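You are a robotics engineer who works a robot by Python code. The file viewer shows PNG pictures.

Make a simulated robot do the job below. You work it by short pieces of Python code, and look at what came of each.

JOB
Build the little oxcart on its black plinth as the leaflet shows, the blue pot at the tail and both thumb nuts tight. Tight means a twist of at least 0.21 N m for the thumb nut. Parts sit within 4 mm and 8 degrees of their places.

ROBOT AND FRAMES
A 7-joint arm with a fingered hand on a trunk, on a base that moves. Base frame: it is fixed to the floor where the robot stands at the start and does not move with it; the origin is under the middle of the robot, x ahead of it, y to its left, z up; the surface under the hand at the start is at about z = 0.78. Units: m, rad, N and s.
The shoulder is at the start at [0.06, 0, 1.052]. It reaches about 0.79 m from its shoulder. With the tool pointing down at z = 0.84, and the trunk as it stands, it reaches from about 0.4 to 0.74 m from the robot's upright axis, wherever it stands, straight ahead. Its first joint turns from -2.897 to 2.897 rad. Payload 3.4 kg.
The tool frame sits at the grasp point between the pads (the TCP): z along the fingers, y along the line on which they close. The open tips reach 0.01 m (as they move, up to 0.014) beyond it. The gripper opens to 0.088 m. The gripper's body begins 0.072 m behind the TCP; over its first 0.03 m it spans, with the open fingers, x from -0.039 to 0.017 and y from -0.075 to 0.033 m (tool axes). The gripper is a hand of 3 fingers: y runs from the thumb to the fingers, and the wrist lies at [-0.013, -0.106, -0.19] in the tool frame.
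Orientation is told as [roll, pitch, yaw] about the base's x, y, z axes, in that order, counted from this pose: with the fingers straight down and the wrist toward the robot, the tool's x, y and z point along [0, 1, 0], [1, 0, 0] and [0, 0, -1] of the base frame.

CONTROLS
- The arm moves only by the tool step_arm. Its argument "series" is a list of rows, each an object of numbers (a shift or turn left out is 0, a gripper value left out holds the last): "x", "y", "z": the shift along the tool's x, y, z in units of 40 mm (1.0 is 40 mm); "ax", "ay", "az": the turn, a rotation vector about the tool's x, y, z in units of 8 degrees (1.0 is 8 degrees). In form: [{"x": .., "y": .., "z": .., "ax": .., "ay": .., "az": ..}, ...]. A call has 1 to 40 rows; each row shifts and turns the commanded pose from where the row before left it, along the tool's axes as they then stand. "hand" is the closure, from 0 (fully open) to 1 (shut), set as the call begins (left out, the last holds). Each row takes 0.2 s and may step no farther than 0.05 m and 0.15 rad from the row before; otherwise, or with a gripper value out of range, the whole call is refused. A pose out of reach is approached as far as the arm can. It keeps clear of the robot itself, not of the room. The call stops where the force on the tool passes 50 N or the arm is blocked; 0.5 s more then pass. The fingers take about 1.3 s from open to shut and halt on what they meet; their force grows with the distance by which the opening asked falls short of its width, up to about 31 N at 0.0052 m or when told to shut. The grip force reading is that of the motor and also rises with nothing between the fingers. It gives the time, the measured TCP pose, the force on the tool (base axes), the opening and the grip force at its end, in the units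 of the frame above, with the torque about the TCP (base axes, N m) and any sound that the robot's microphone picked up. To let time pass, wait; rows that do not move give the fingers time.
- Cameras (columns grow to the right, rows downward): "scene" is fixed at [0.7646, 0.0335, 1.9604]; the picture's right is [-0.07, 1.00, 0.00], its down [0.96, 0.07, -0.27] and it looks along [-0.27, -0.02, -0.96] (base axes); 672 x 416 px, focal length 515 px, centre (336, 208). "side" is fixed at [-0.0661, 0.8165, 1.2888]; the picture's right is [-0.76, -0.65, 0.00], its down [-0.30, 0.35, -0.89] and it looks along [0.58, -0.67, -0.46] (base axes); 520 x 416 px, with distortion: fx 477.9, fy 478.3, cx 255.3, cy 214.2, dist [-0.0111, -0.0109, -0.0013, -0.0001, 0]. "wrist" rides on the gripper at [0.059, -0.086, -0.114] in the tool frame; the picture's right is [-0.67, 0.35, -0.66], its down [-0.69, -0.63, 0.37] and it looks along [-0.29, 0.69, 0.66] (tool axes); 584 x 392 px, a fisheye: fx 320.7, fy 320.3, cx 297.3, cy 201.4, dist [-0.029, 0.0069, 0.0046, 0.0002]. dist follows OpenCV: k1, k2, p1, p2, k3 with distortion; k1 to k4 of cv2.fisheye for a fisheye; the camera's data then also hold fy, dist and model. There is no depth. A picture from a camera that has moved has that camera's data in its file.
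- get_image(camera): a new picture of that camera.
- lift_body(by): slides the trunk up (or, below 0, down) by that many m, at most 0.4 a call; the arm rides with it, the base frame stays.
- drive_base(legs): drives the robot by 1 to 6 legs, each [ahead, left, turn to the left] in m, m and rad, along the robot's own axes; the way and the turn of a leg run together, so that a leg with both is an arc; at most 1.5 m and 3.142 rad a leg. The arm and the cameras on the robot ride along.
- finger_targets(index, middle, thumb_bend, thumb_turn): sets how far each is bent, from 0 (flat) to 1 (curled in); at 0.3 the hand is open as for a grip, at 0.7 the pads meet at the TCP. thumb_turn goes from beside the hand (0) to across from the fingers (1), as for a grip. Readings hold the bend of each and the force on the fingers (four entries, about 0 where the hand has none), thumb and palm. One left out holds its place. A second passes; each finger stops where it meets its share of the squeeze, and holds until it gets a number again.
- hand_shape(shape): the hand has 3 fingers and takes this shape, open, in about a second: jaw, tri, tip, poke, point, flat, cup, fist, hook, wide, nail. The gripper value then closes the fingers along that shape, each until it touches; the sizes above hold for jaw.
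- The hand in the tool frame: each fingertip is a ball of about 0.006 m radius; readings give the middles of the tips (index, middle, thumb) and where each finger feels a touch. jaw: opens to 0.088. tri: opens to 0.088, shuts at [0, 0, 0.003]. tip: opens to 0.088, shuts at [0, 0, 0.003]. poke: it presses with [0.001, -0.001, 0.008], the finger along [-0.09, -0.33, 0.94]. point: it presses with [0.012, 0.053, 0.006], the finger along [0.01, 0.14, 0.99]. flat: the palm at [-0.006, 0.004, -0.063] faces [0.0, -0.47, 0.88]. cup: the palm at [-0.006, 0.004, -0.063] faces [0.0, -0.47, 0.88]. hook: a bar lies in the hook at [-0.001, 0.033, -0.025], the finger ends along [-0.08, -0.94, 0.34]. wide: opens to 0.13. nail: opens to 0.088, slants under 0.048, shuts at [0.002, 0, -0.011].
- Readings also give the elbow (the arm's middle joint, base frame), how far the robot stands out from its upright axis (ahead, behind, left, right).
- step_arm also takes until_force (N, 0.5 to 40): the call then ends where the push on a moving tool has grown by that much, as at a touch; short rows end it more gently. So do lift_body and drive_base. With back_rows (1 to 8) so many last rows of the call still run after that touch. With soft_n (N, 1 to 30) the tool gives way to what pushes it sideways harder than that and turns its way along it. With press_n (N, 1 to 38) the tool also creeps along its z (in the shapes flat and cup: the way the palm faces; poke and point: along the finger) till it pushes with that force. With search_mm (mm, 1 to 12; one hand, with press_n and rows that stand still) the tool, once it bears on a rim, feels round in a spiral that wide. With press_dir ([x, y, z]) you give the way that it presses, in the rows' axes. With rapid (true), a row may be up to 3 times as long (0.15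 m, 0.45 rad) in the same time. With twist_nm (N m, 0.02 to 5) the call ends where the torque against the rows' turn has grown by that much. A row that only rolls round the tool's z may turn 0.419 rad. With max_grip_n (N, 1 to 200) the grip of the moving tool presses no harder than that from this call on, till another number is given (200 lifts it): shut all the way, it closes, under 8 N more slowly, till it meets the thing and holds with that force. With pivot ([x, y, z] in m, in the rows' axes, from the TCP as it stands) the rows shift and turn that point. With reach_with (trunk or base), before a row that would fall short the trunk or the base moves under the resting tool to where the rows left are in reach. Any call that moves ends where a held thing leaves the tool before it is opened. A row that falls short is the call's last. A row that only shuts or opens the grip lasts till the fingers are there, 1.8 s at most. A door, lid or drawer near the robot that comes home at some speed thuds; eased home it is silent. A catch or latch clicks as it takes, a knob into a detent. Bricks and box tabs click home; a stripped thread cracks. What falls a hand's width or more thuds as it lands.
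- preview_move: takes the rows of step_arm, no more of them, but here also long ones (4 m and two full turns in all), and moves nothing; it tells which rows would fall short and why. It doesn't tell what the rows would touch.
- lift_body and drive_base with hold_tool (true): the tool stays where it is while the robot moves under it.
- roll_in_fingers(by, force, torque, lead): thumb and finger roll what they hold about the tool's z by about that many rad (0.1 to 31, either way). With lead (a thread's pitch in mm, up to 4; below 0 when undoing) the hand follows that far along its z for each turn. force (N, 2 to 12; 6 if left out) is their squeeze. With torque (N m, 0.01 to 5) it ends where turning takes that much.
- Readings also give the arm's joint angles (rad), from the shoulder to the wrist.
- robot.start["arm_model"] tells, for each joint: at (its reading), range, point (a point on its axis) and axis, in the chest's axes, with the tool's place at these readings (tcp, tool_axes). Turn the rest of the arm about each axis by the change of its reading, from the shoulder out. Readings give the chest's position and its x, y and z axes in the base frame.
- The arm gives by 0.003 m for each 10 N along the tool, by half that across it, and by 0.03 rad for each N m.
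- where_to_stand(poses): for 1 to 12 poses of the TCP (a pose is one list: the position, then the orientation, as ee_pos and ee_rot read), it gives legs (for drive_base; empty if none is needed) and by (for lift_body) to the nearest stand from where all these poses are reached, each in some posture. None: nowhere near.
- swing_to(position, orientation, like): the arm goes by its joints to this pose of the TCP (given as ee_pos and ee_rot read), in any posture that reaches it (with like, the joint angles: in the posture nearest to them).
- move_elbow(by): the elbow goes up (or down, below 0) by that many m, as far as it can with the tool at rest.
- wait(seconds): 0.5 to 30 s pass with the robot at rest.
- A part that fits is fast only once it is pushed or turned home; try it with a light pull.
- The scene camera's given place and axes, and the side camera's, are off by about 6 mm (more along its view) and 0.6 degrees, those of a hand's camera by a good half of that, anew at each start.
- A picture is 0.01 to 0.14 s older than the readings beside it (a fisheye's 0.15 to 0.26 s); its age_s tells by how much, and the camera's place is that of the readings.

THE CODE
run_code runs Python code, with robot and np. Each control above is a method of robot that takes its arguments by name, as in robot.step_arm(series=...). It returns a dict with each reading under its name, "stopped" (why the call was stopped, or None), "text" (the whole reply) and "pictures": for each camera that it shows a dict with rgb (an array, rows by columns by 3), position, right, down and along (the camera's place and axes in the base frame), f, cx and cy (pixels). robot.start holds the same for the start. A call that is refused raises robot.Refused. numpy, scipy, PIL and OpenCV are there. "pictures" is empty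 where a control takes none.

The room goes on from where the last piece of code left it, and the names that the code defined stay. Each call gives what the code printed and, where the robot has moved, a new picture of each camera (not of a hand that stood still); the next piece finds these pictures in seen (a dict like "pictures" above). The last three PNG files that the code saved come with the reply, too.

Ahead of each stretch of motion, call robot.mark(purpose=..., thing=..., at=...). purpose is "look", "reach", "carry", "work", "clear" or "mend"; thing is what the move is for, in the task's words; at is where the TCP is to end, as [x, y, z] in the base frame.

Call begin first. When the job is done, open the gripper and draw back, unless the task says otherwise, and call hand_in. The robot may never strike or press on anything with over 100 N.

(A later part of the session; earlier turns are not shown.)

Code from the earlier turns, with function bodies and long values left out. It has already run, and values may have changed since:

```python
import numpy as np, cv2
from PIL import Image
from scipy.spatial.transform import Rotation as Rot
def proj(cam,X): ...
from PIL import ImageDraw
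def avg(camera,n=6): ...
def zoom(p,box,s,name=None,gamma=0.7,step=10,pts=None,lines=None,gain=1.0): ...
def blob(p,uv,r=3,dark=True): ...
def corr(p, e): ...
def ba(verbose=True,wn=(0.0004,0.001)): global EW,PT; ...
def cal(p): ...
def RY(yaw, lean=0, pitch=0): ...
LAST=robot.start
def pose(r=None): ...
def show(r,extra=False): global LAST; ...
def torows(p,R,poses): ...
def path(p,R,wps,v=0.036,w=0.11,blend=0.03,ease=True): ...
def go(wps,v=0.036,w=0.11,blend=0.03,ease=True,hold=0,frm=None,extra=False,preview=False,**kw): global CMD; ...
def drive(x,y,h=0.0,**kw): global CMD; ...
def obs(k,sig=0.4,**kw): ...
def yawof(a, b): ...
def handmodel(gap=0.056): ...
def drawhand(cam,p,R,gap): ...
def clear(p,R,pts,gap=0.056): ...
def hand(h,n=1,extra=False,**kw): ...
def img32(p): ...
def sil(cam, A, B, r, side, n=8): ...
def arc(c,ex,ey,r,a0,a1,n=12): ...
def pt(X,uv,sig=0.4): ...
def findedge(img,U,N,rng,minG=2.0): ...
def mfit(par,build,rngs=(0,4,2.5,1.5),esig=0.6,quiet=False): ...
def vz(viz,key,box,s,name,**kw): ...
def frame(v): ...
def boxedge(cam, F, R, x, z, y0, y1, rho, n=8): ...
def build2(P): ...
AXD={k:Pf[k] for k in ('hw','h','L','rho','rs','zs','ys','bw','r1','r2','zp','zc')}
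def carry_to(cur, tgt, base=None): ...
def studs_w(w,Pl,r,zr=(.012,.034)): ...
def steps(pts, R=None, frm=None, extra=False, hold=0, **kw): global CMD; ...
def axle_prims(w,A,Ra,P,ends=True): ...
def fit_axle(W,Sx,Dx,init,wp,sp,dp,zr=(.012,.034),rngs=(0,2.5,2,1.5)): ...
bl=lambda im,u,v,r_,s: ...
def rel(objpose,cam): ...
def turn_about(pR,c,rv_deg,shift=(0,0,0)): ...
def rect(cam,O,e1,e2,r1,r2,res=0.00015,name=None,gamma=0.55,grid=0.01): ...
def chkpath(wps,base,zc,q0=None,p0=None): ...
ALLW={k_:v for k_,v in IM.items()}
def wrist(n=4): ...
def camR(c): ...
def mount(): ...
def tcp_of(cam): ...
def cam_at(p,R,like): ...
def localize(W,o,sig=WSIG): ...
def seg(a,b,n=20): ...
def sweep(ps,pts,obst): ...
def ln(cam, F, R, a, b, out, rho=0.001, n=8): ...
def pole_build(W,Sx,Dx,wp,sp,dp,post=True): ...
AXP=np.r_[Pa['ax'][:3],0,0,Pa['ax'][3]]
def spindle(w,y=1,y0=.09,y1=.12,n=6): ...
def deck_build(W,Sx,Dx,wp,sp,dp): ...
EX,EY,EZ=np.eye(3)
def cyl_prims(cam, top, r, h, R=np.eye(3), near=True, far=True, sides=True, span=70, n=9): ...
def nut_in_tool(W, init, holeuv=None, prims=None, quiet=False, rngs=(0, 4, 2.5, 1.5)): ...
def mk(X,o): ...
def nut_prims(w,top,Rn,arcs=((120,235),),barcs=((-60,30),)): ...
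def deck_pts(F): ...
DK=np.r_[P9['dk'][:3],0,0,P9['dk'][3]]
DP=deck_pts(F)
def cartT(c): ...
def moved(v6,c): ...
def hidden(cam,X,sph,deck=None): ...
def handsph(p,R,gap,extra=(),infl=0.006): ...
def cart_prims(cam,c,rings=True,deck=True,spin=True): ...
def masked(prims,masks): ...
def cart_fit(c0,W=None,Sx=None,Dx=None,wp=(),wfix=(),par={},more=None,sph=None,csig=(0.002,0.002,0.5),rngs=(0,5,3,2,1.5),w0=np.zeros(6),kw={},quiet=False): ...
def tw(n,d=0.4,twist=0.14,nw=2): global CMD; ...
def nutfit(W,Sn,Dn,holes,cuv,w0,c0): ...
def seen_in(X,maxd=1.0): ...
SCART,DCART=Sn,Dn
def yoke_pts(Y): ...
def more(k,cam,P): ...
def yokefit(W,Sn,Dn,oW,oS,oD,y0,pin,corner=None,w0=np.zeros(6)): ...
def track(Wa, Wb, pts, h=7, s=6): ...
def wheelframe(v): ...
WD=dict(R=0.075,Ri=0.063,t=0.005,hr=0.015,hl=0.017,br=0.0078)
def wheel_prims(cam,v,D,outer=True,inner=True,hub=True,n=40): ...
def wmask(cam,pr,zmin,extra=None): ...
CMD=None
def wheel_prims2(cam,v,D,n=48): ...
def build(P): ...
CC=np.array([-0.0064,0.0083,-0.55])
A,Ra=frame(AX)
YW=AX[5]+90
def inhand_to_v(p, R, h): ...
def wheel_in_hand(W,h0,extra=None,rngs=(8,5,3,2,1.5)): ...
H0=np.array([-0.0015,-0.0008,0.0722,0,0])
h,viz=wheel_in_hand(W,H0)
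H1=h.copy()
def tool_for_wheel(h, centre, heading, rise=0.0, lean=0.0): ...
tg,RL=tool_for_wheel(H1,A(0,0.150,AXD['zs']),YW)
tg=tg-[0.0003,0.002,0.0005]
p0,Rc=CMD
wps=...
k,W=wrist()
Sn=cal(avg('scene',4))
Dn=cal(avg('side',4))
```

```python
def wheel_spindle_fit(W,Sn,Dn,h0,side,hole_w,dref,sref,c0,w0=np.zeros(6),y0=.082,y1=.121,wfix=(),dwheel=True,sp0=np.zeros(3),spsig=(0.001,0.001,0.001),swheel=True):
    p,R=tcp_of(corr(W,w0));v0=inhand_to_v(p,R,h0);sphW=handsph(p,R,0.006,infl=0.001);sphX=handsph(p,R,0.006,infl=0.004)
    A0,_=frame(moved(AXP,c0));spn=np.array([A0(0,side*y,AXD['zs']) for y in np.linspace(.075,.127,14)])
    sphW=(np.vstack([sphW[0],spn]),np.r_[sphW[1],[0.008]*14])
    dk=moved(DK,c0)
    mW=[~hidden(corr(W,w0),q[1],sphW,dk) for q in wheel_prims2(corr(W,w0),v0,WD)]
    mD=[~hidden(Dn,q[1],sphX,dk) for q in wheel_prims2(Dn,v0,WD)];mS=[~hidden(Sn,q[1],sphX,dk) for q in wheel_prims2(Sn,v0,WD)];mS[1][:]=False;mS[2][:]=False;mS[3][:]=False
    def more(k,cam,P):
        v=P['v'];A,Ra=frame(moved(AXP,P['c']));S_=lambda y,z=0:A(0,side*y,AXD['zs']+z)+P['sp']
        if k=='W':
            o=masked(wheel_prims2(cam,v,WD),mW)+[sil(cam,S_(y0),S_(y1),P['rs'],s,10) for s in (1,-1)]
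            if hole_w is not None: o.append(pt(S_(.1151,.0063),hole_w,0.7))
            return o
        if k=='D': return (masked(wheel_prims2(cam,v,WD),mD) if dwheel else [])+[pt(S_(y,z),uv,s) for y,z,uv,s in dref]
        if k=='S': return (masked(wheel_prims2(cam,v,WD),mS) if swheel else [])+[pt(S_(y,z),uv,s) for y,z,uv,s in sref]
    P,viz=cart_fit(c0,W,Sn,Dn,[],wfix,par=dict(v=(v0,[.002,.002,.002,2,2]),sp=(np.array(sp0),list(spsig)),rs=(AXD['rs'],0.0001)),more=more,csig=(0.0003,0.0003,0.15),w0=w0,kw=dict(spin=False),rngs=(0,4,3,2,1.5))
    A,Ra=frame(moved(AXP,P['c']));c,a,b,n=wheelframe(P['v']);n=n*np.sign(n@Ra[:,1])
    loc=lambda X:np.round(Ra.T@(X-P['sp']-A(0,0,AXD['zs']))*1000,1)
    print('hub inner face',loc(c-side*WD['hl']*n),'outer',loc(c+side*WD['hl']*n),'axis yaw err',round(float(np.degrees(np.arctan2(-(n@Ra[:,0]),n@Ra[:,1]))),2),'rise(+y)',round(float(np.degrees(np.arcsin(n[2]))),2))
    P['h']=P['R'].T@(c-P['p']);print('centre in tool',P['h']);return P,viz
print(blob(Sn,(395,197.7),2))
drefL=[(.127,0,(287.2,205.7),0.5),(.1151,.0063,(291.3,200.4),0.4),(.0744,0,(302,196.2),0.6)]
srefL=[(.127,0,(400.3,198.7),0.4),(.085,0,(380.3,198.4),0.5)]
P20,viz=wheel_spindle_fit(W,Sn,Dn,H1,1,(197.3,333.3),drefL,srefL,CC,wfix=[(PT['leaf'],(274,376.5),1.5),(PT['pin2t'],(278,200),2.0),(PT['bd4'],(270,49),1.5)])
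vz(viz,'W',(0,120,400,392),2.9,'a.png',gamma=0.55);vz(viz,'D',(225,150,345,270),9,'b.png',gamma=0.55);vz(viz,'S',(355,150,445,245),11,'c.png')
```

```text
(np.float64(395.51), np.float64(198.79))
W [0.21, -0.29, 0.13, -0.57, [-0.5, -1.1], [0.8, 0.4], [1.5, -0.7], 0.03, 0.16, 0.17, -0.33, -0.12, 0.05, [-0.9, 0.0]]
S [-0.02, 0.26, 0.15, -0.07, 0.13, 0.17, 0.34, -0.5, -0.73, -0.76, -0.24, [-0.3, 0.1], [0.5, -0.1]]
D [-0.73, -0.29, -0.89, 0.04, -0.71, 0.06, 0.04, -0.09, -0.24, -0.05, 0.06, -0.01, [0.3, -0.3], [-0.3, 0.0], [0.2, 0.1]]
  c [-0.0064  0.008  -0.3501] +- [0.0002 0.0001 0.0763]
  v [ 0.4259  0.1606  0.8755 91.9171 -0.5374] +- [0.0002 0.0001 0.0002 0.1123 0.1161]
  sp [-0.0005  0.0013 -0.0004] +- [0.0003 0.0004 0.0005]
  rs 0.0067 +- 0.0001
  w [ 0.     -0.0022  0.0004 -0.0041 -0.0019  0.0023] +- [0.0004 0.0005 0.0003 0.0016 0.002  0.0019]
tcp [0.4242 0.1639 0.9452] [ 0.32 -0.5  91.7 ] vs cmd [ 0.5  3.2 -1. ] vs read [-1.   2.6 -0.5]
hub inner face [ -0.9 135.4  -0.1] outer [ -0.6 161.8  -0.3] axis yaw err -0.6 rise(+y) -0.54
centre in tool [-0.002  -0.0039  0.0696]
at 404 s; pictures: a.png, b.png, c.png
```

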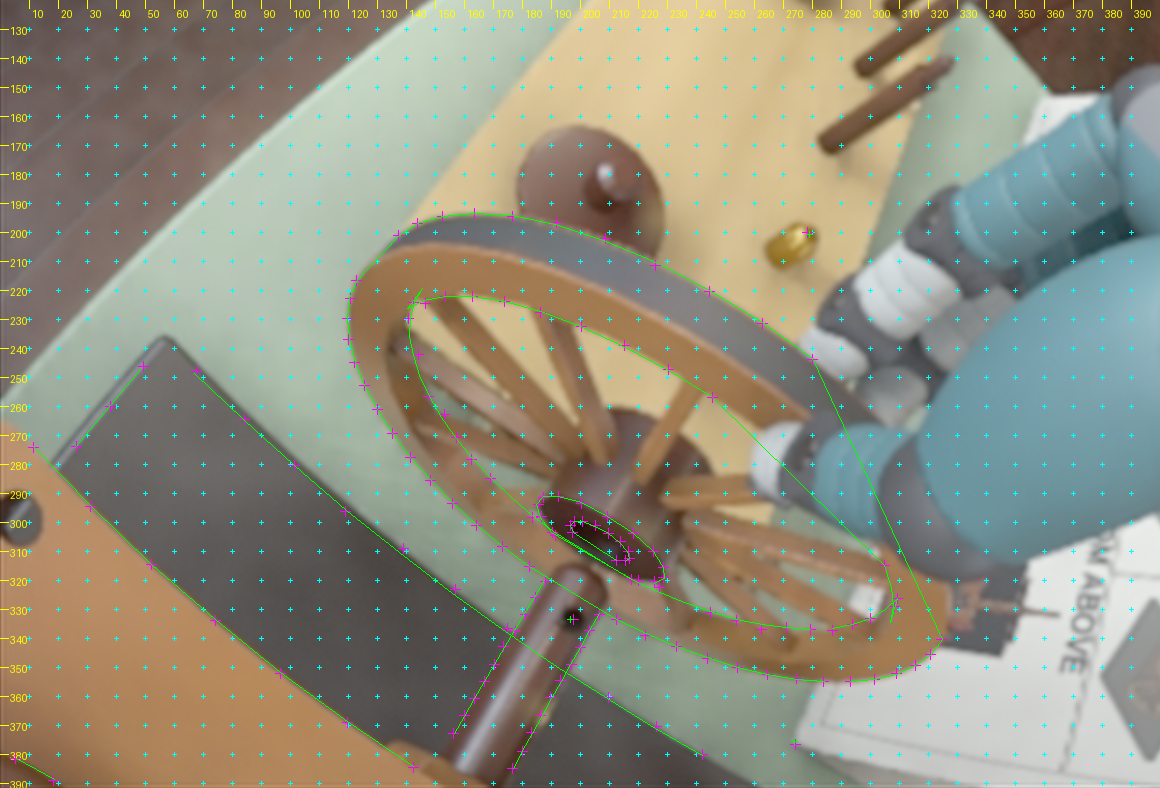

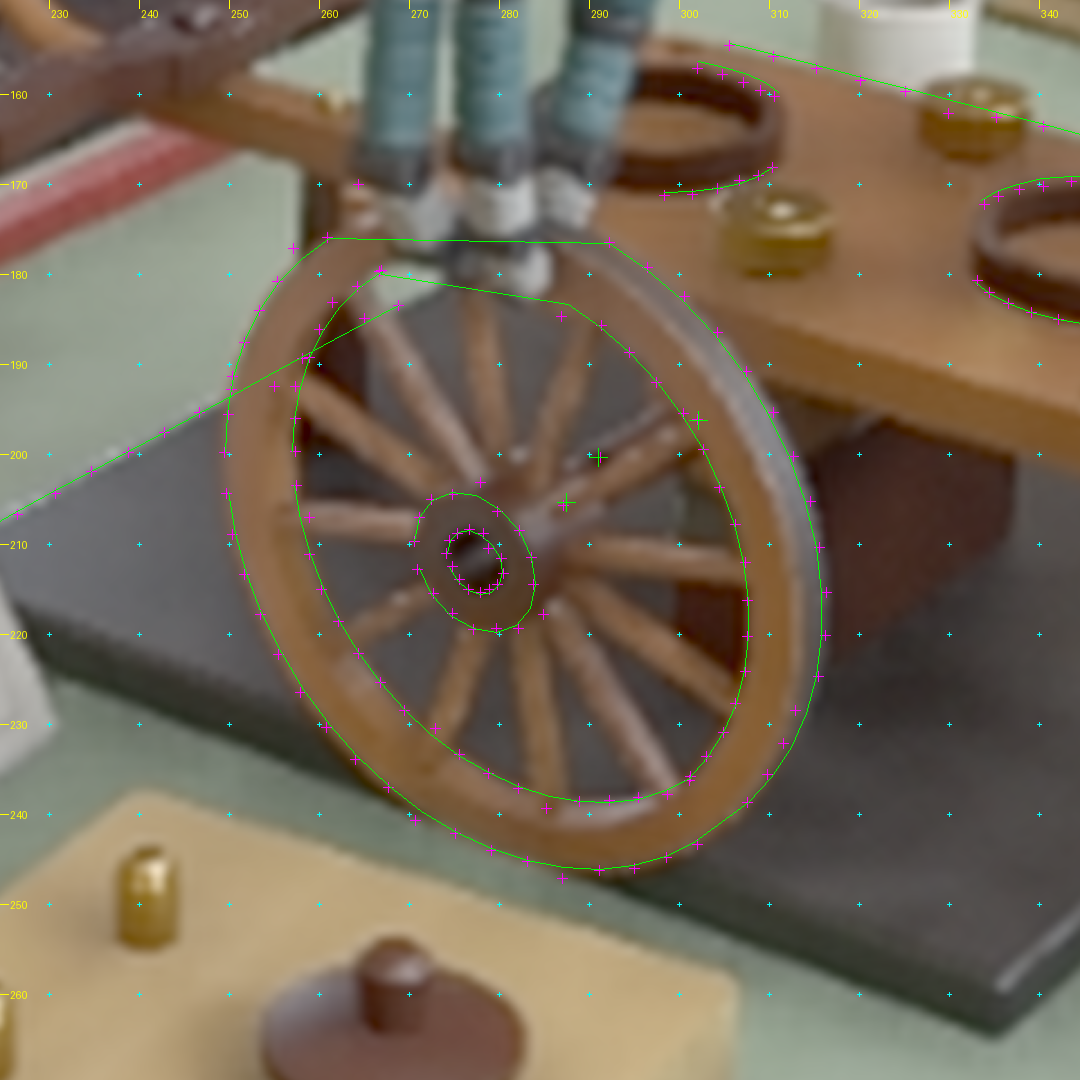

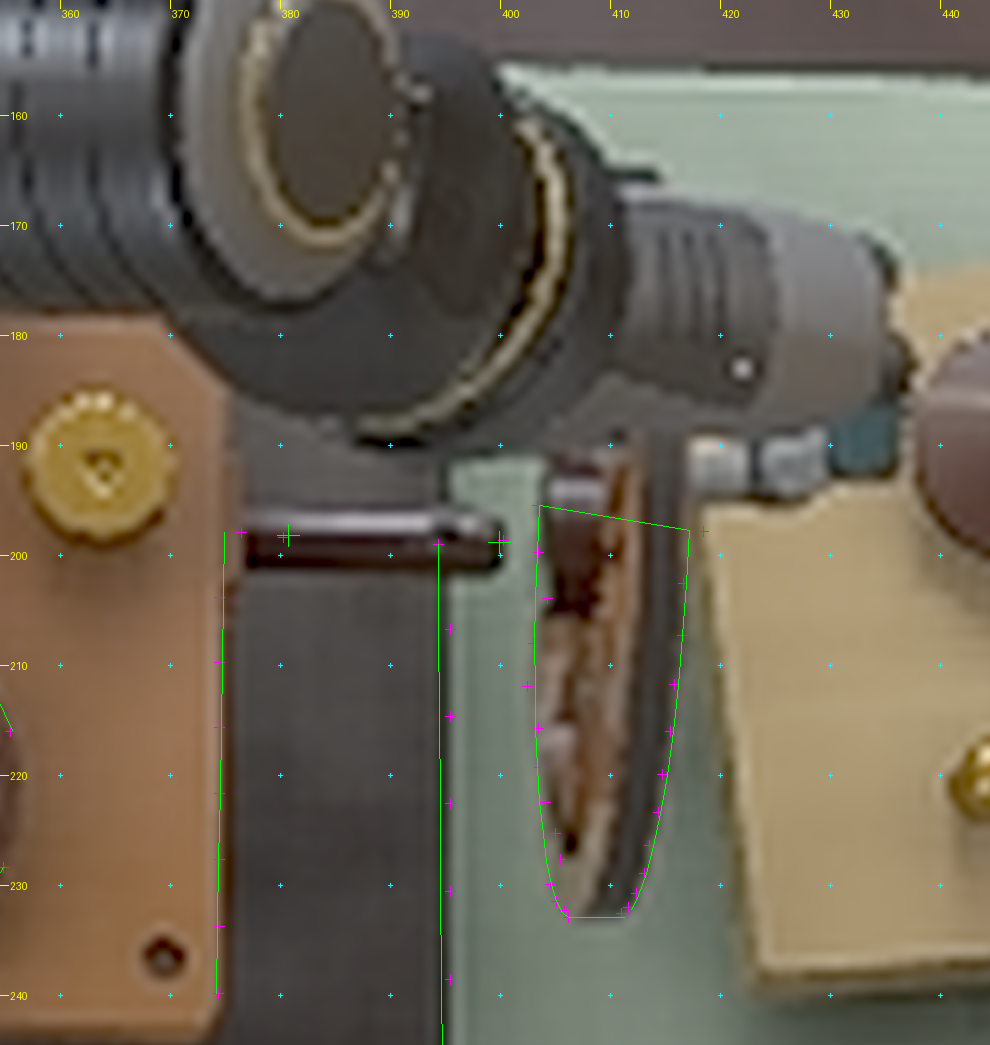

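```python
A,Ra=frame(moved(AXP,P20['c']));ax=Ra[:,1]
cen=CMD[0]+(P20['v'][:3]-P20['p'])
p1,R1=turn_about(CMD,cen,0.5*Ra[:,0]+0.5*EZ,0.0008*Ra[:,0]+0.0001*EZ)
ds=[0.002,0.005,0.007,0.0085,0.010,0.0115,0.0135,0.016,0.019,0.0225,0.026,0.030,0.034,0.038,0.042,0.046,0.050,0.0535,0.0565,0.0585,0.060]
r=steps([p1-d*ax for d in ds],R=R1,until_force=3.5,hold=1)
k,W=wrist();Sn=cal(avg('scene',4));Dn=cal(avg('side',4))
zoom(W,(40,120,400,392),3.2,'a.png',gamma=0.55);zoom(Dn,(235,140,355,260),9,'b.png',gamma=0.55)
```

```text
t 409.0 stop None pos [0.4273, 0.1019, 0.9462] rpy [ 0.17 -1.32 92.36] F [0.3, 0.7, -1.3] T [0.02, 0.01, 0.0] gap 0.0001 grip 24.7 q [-0.93  0.15 -0.61  2.13  0.96  0.93 -1.89]
  err mm [ 0.1  1.7 -0. ] ff [14.3, 7.1, 0.0, 0.1, 21.1, 0.0] meanF None
at 409 s; pictures: scene, wrist, side, a.png, b.png
```

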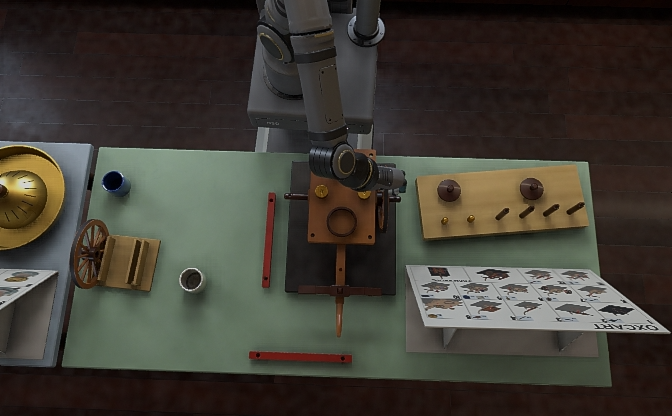

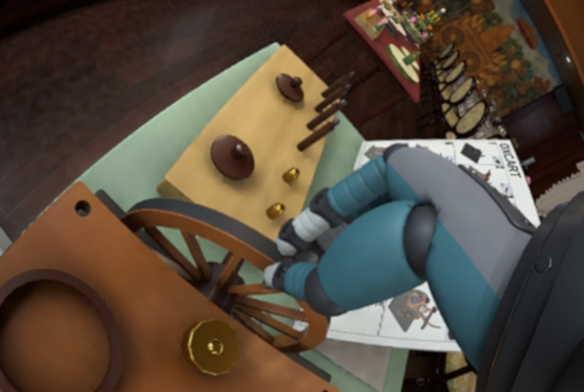

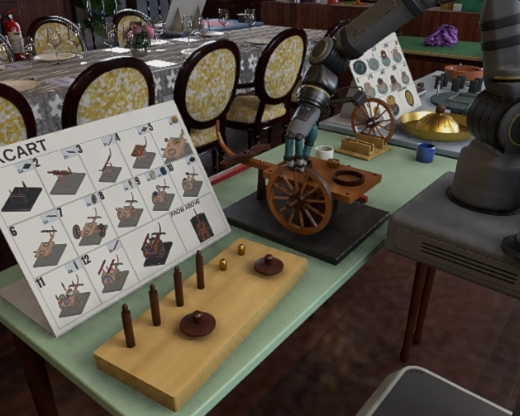

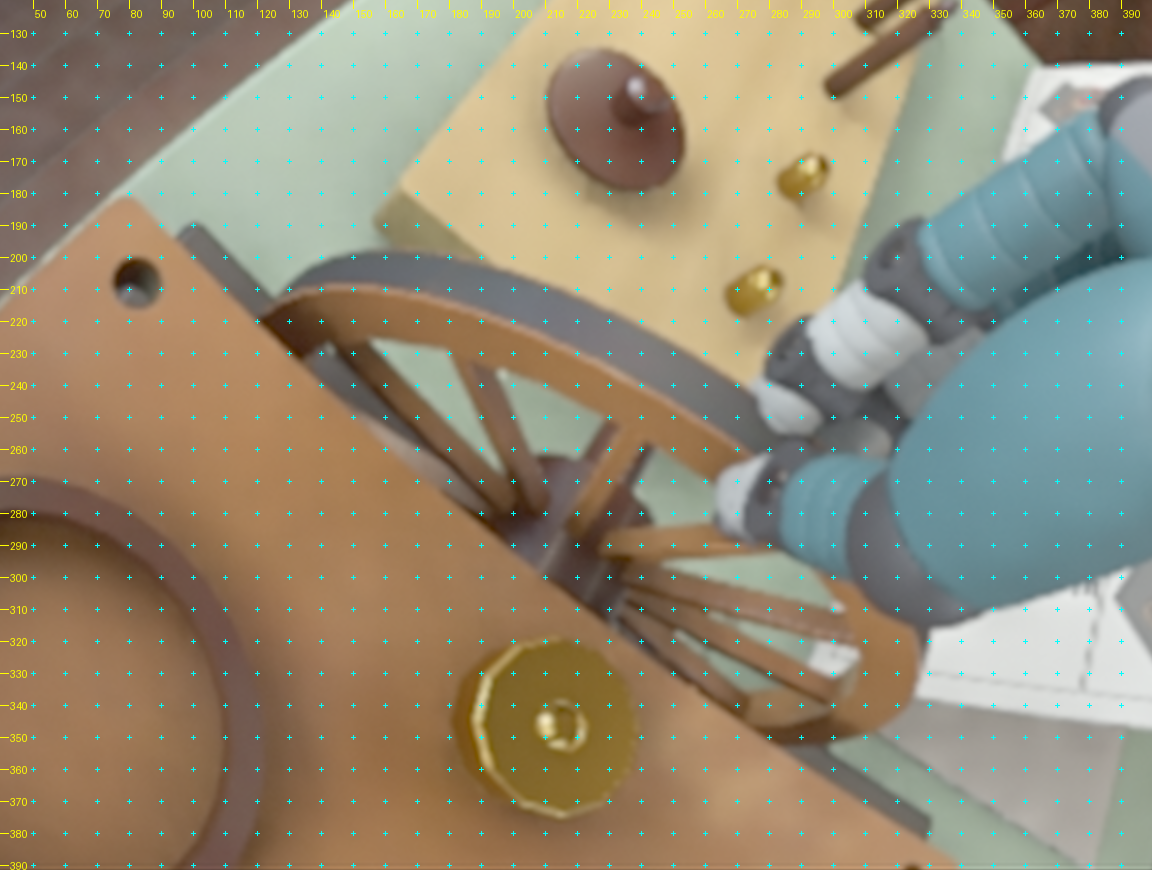

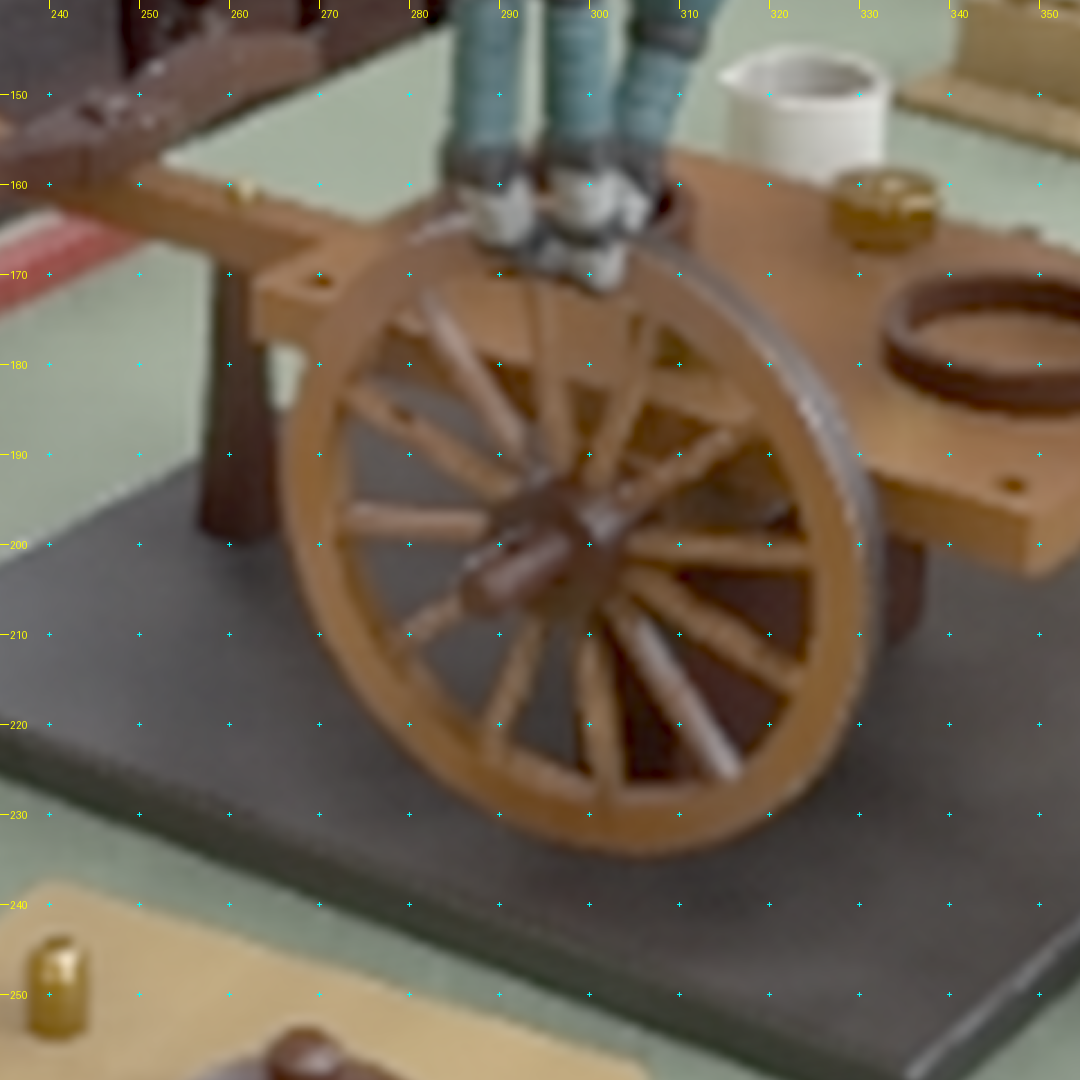

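```python
H1b=np.r_[P20['h'],0,1.0]
P21,viz=wheel_spindle_fit(W,Sn,Dn,H1b,1,None,drefL[:2],srefL[:1],P20['c'],w0=P20['w'],y0=.108,y1=.112,sp0=P20['sp'],spsig=(0.0003,0.0003,0.0003),wfix=[(PT['pin2t'],(295.5,171.5),2.0),(PT['bd1']+[0,0,0.002],(165,177),1.5),(cartT(P20['c'])[0](DP['2']),blob(W,(82,208),11),0.6)])
vz(viz,'W',(0,120,400,392),2.9,'a.png',gamma=0.55);vz(viz,'D',(235,140,355,260),9,'b.png',gamma=0.55)
print(LAST['fingertips'],LAST['touch'])
```

```text
W [0.47, -0.48, 0.68, 0.01, [1.6, -1.0], [0.5, -1.6], [1.8, -1.6], -0.16, 0.18, -0.11, 0.19]
S [0.01, 0.01, -0.03, -0.19, 0.18, -0.86, -0.74, -0.38, [-0.3, 0.2]]
D [-0.28, -0.34, -0.98, -0.75, 0.06, -0.05, -0.07, -0.23, -0.16, -0.13, 0.11, [0.2, -0.3], [-0.4, -0.0]]
  c [-0.0067  0.008  -0.4851] +- [0.0002 0.0001 0.0827]
  v [ 0.43    0.1009  0.875  94.4996 -0.3372] +- [0.0002 0.0002 0.0002 0.1423 0.1742]
  sp [-0.0002  0.0014 -0.0003] +- [0.0002 0.0003 0.0003]
  rs 0.0067 +- 0.0001
  w [ 0.0014 -0.0028  0.0005 -0.0037 -0.0044 -0.003 ] +- [0.0005 0.0004 0.0003 0.0018 0.0022 0.0018]
tcp [0.4279 0.1038 0.9466] [ 0.24 -0.84 92.48] vs cmd [0.8 3.6 0.3] vs read [0.6 1.9 0.4]
hub inner face [ 1.1 75.5 -0.7] outer [  0.1 101.8  -0.8] axis yaw err 2.12 rise(+y) -0.34
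centre in tool [-0.0022 -0.004   0.0715]
[[0.0051, 0.0017, 0.0033], [-0.0085, 0.0028, 0.0022], [-0.0005, -0.0074, 0.0017]] [[0.0046, 0.0024, 0.003], [-0.0088, 0.0036, 0.0027], [-0.0002, -0.0067, 0.0022]]
at 409 s; pictures: a.png, b.png
```

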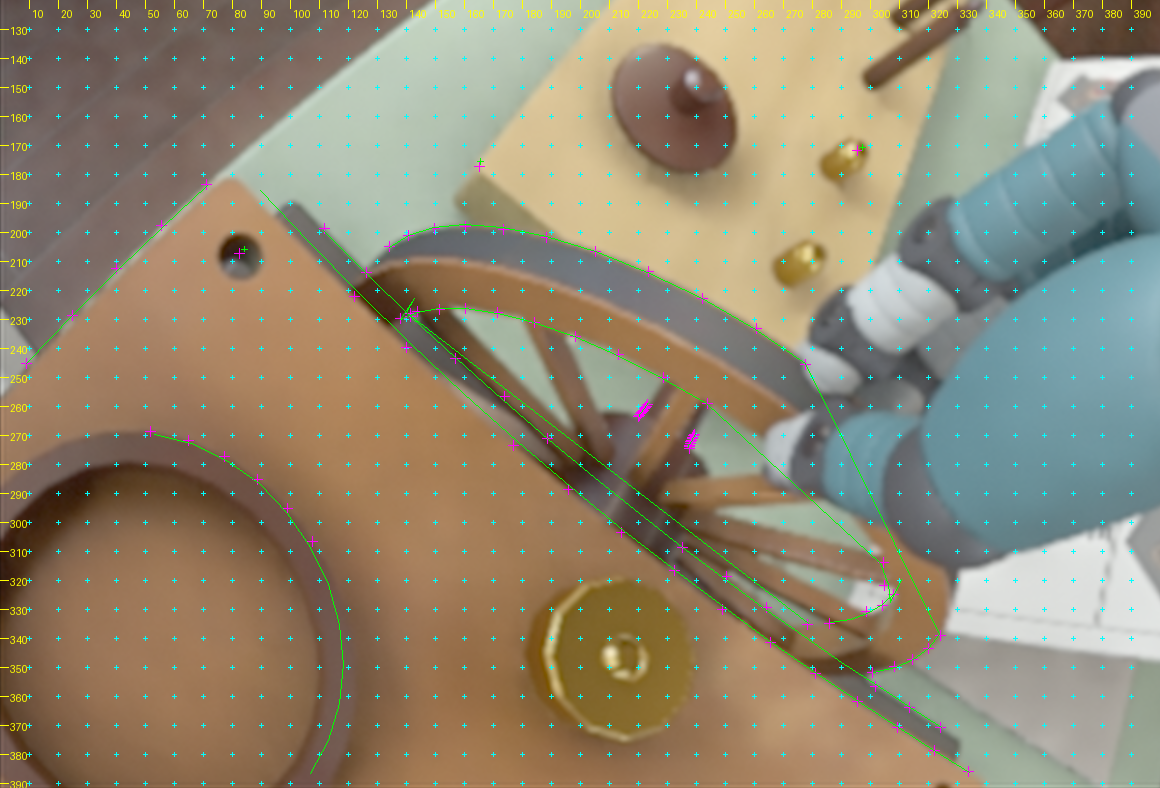

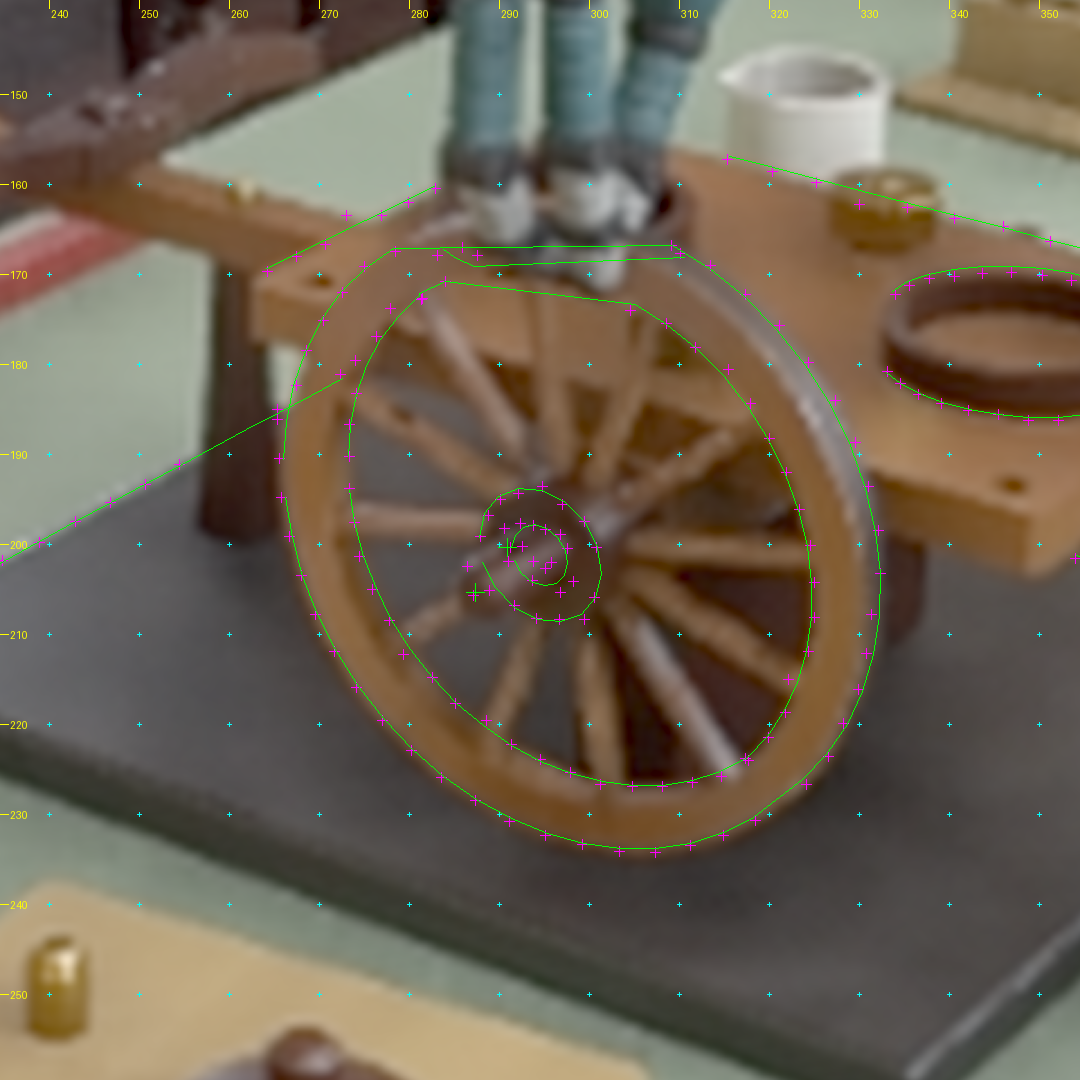

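```python
e1=(PT['leaf']-PT['leaf2']);e1[2]=0;e1/=np.linalg.norm(e1);back=np.cross(EZ,e1);back*=np.sign(back[0]);up=np.cos(np.radians(30))*EZ+np.sin(np.radians(30))*back
ctr=PT['leaf']-0.05*e1+0.04*up;L_=[x for x in seen_in(ctr) if x[1][0]=='W'];print(L_[:14])
I=Image.new('RGB',(1200,1200))
for i,(d,k_,u) in enumerate(L_[:9]):
    I.paste(rect(cal(ALLW[k_]),PT['leaf'],e1,-up,(-0.10,0.0),(-0.09,0.01),res=0.00025,gamma=0.7),((i%3)*400,(i//3)*400))
I.save('a.png')
```

```text
[(0.332, 'W36', [155.0, 55.0]), (0.345, 'W26', [144.0, 31.0]), (0.356, 'W38', [242.0, 86.0]), (0.357, 'W12', [128.0, 73.0]), (0.36, 'W25', [137.0, 47.0]), (0.362, 'W33', [259.0, 102.0]), (0.362, 'W34', [259.0, 102.0]), (0.362, 'W35', [259.0, 102.0]), (0.365, 'W24', [135.0, 50.0]), (0.366, 'W23', [129.0, 56.0]), (0.371, 'W41', [302.0, 139.0]), (0.374, 'W31', [250.0, 112.0]), (0.374, 'W32', [250.0, 112.0]), (0.375, 'W40', [319.0, 162.0])]
at 409 s; pictures: a.png
```

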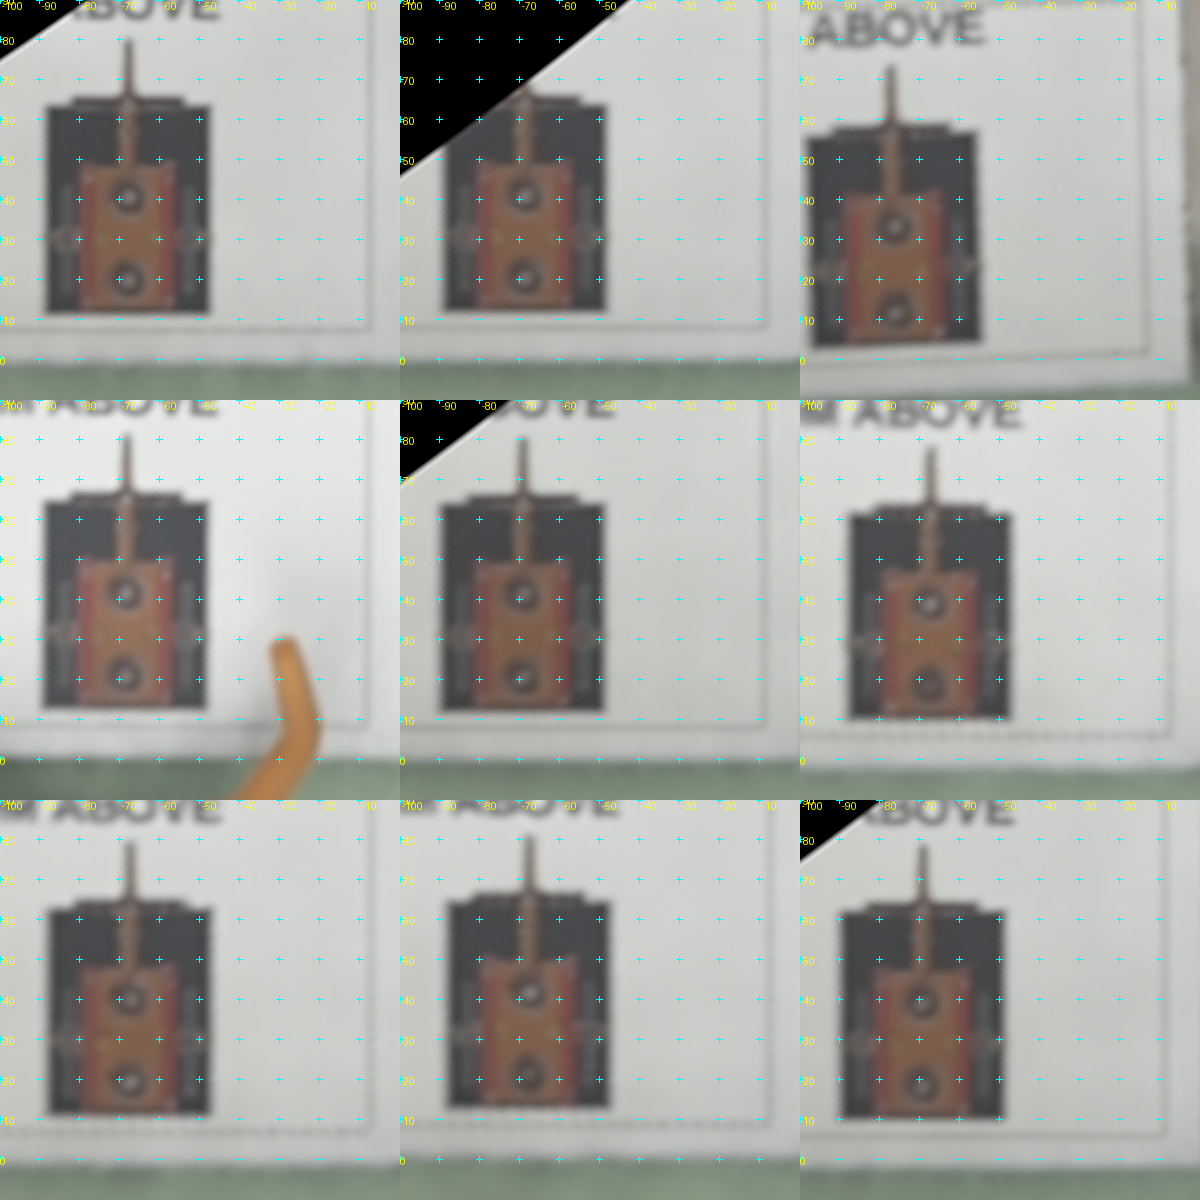

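```python
ims=[np.array(rect(cal(ALLW[k_]),PT['leaf'],e1,-up,(-0.105,-0.035),(-0.09,0.0),res=0.0001,gamma=1.0,grid=10)).astype(np.float32) for d,k_,u in L_[:14] if k_ not in('W26','W38')]
ref=ims[0];acc=[]
for im in ims:
    M=np.eye(2,3,dtype=np.float32)
    try:
        g=lambda x:cv2.cvtColor(x,cv2.COLOR_RGB2GRAY)
        sh,_=cv2.phaseCorrelate(g(ref)[150:,:],g(im)[150:,:]);M[:,2]=sh
        mask=np.zeros(ref.shape[:2],np.uint8);mask[180:830,80:640]=1
        cc,M=cv2.findTransformECC(g(ref),g(im),M,cv2.MOTION_AFFINE,(3,200,1e-6),mask,5)
        a=cv2.warpAffine(im,M,ref.shape[1::-1],flags=cv2.INTER_LINEAR+cv2.WARP_INVERSE_MAP);acc.append(a*ref[200:800,100:600].mean()/a[200:800,100:600].mean())
    except Exception as e: print('x')
av=np.mean(acc,0);print(len(acc))
Image.fromarray((np.clip(av/110,0,1)*255).astype(np.uint8)).save('a.png')
from scipy.signal import find_peaks
for nm,rows,f in (('wheel',list(range(485,550))+list(range(650,715)),lambda a:a.mean(-1)),('rail',list(range(470,720)),lambda a:a[...,0]-a[...,1])):
    pr=f(av[rows]).mean(0);pk,_=find_peaks(pr,prominence=2);print(nm,pk,np.round(pr[pk],1))
pr=av[300:380].mean(-1).mean(0);g_=np.abs(np.gradient(pr));print('plinth',find_peaks(g_,height=2,distance=20)[0])
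pr=av[:,360:385].mean(-1).mean(1);print('pots',find_peaks(pr,prominence=5)[0]);pr=av[:,175:195].mean(-1).mean(1);print('plinth len',find_peaks(np.abs(np.gradient(pr)),height=2,distance=20)[0])
pr=av[244:252].mean(-1).mean(0);print('yoke',find_peaks(np.abs(np.gradient(pr)),height=1.5,distance=20)[0])
```

```text
12
wheel [126 218 303 370 426 522 607] [178.7  52.8  67.2  63.3  71.6  54.7 181.5]
rail [277 462] [35.8 36.8]
plinth [ 12 165 573 670 697]
pots [ 10  70 266 492 549 699 751 807 859]
plinth len [  7  29  51 261 787 896]
yoke [ 13 229 509 669 697]
at 409 s; pictures: a.png
```

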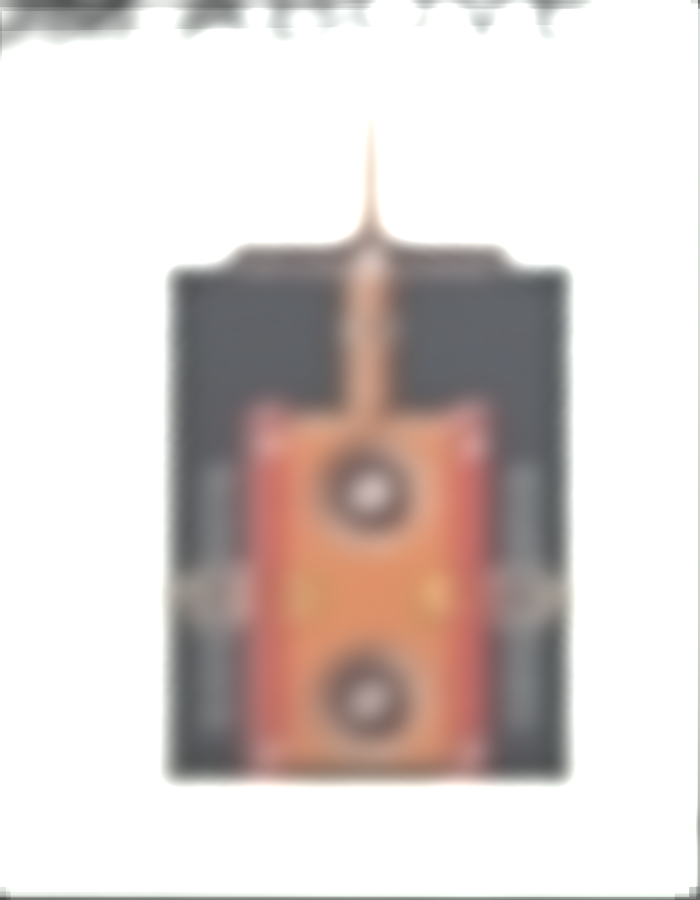

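```python
x=np.arange(av.shape[1]);out=[]
for ch in range(3):
    prw=av[list(range(490,550))+list(range(650,712)),:,ch].mean(0);prb=av[list(range(425,445))+list(range(752,762)),:,ch].mean(0);pr0=av[300:385,:,ch].mean(0)
    d=prw-prb;c=[]
    for c0 in (218,522):
        s=slice(c0-28,c0+29);a=np.clip(d[s]-0.3*d[s].max(),0,None);c.append((a*x[s]).sum()/a.sum())
    print(ch,np.round(c,1),(c[1]-c[0])/2/1.655);out.append((prw,prb,pr0))
I=Image.new('RGB',(1100,700),'white');dr=ImageDraw.Draw(I)
for (prw,prb,pr0),col in zip(out,('red','green','blue')):
    dr.line([((i-150)*2.5,700-(prw[i]-30)*10) for i in range(150,590)],fill=col,width=2);dr.line([((i-150)*2.5,700-(prb[i]-30)*10) for i in range(150,590)],fill=col)
for mm in (70,88,92,96,123): 
    for s in (1,-1): dr.line([((369.5+s*mm*1.655-150)*2.5,0),((369.5+s*mm*1.655-150)*2.5,700)],fill='gray')
I.save('a.png')
```

```text
0 [218.9 520.9] 91.22144228521567
1 [216.  522.4] 92.56397581945505
2 [216.2 522.4] 92.50750871644892
at 409 s; pictures: a.png
```

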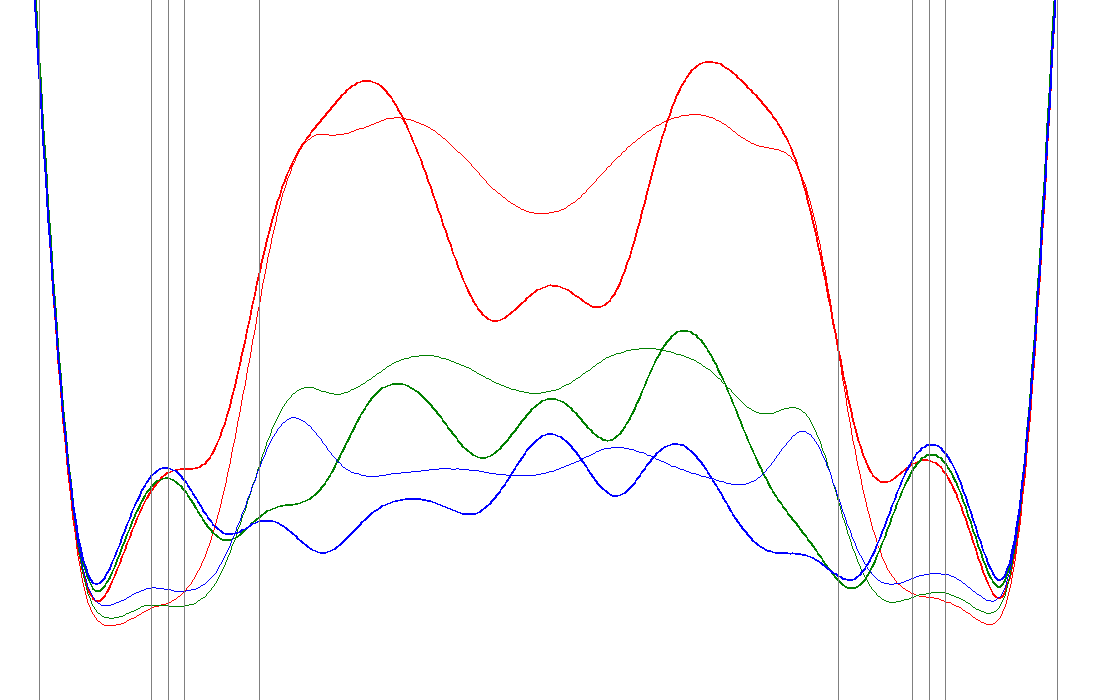

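```python
p1=CMD[0].copy()
r=steps([p1+0.0012*ax,p1+0.0026*ax],hold=1)
robot.mark(purpose='clear',thing='wheel',at=[0.427,0.10,0.99])
r=hand(0.66,n=2)
r=go([(CMD[0]+[0,0,0.035],CMD[1])],v=0.02,hold=1)
k,W=wrist();Sn=cal(avg('scene',4));Dn=cal(avg('side',4))
def free_wheel_fit(W,Sn,Dn,side,ymid,c0,sp,w0=np.zeros(6),wp=(),wfix=(),useD=True,useS=True):
    A0,Ra0=frame(moved(AXP,c0));v0=np.r_[A0(0,side*ymid,AXD['zs'])+sp,moved(AXP,c0)[5]+90,0];p,R=pose();sph=handsph(p,R,LAST['finger_gap'],infl=0.003);dk=moved(DK,c0)
    cams={'W':None if W is None else corr(W,w0),'S':Sn if useS else None,'D':Dn if useD else None};M={}
    for k_,c_ in cams.items():
        if c_ is not None:
            M[k_]=[~hidden(c_,q[1],sph,dk) for q in wheel_prims2(c_,v0,WD)];M[k_][2][:]=False
            if k_=='S': M[k_][1][:]=False;M[k_][3][:]=False
    def more(k,cam,P):
        A,Ra=frame(moved(AXP,P['c']));v=np.r_[A(P['dx'],side*P['ym'],AXD['zs']+P['dz'])+sp,moved(AXP,P['c'])[5]+90+P['an'][0],P['an'][1]]
        return masked(wheel_prims2(cam,v,WD),M[k]) if k in M else []
    return cart_fit(c0,W,Sn,Dn,wp,wfix,par=dict(ym=(ymid,0.003),dx=(0.,0.0005),dz=(-0.0005,0.0005),an=(np.zeros(2),2.)),more=more,csig=(0.0004,0.0004,0.15),w0=w0,kw=dict(spin=False),rngs=(0,4,3,2,1.5))
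SP=np.array([-0.0003,0.0014,-0.0003])
P22,viz=free_wheel_fit(W,Sn,Dn,1,0.091,P21['c'],SP,w0=P21['w'])
vz(viz,'W',(0,120,400,392),2.9,'a.png',gamma=0.55);vz(viz,'D',(235,140,355,260),9,'b.png',gamma=0.55)
```

```text
t 409.8 stop None pos [0.4285, 0.1044, 0.9459] rpy [ 0.29 -1.15 92.42] F [0.0, -0.4, -1.3] T [0.02, -0.02, -0.01] gap 0.0001 grip 24.7 q [-0.93  0.15 -0.6   2.12  0.96  0.93 -1.88]
  err mm [ 1.4  1.6 -0.3] ff [14.1, 7.2, 0.0, 0.0, 21.2, 0.0] meanF None
t 411.3 stop None pos [0.4284, 0.1045, 0.9463] rpy [ 0.17 -1.15 92.42] F [-0.5, 1.1, 0.0] T [0.01, 0.02, -0.01] gap 0.0276 grip 0.1 q [-0.94  0.15 -0.6   2.12  0.96  0.93 -1.88]
t 412.8 stop None pos [0.4292, 0.1047, 0.982] rpy [ 0.17 -1.15 92.42] F [-0.6, -0.5, 0.2] T [0.01, 0.0, -0.05] gap 0.0276 grip 0.2 q [-0.95  0.07 -0.6   2.08  0.85  0.98 -1.74]
  rows 5 err mm [2.1 1.9 0.8] deg [-0.41  0.15 -0.45]
W [0.65, -0.16, -0.4, 0.41, 0.48, -0.44, -0.03, 0.0, 0.21, -0.14]
S [0.0, 0.2, -0.08, 0.17, -0.17, -0.74, -0.78, -0.15]
D [-0.25, -0.29, -0.73, 0.46, -0.5, 0.04, 0.02, -0.14, -0.26, 0.02, 0.14]
  c [-0.0064  0.0082 -0.4469] +- [0.0002 0.0002 0.0845]
  ym 0.0902 +- 0.0001
  dx 0.0004 +- 0.0002
  dz -0.0013 +- 0.0002
  an [ 1.0925 -0.1261] +- [0.1388 0.1537]
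  w [ 0.0018 -0.0038  0.0013 -0.0065 -0.0084 -0.0016] +- [0.0005 0.0004 0.0004 0.0015 0.0018 0.0018]
tcp [0.4278 0.1064 0.9821] [ 0.33 -0.59 92.48] vs cmd [0.7 3.6 0.9] vs read [-1.4  1.7  0.1]
at 413 s; pictures: scene, wrist, side, a.png, b.png
```

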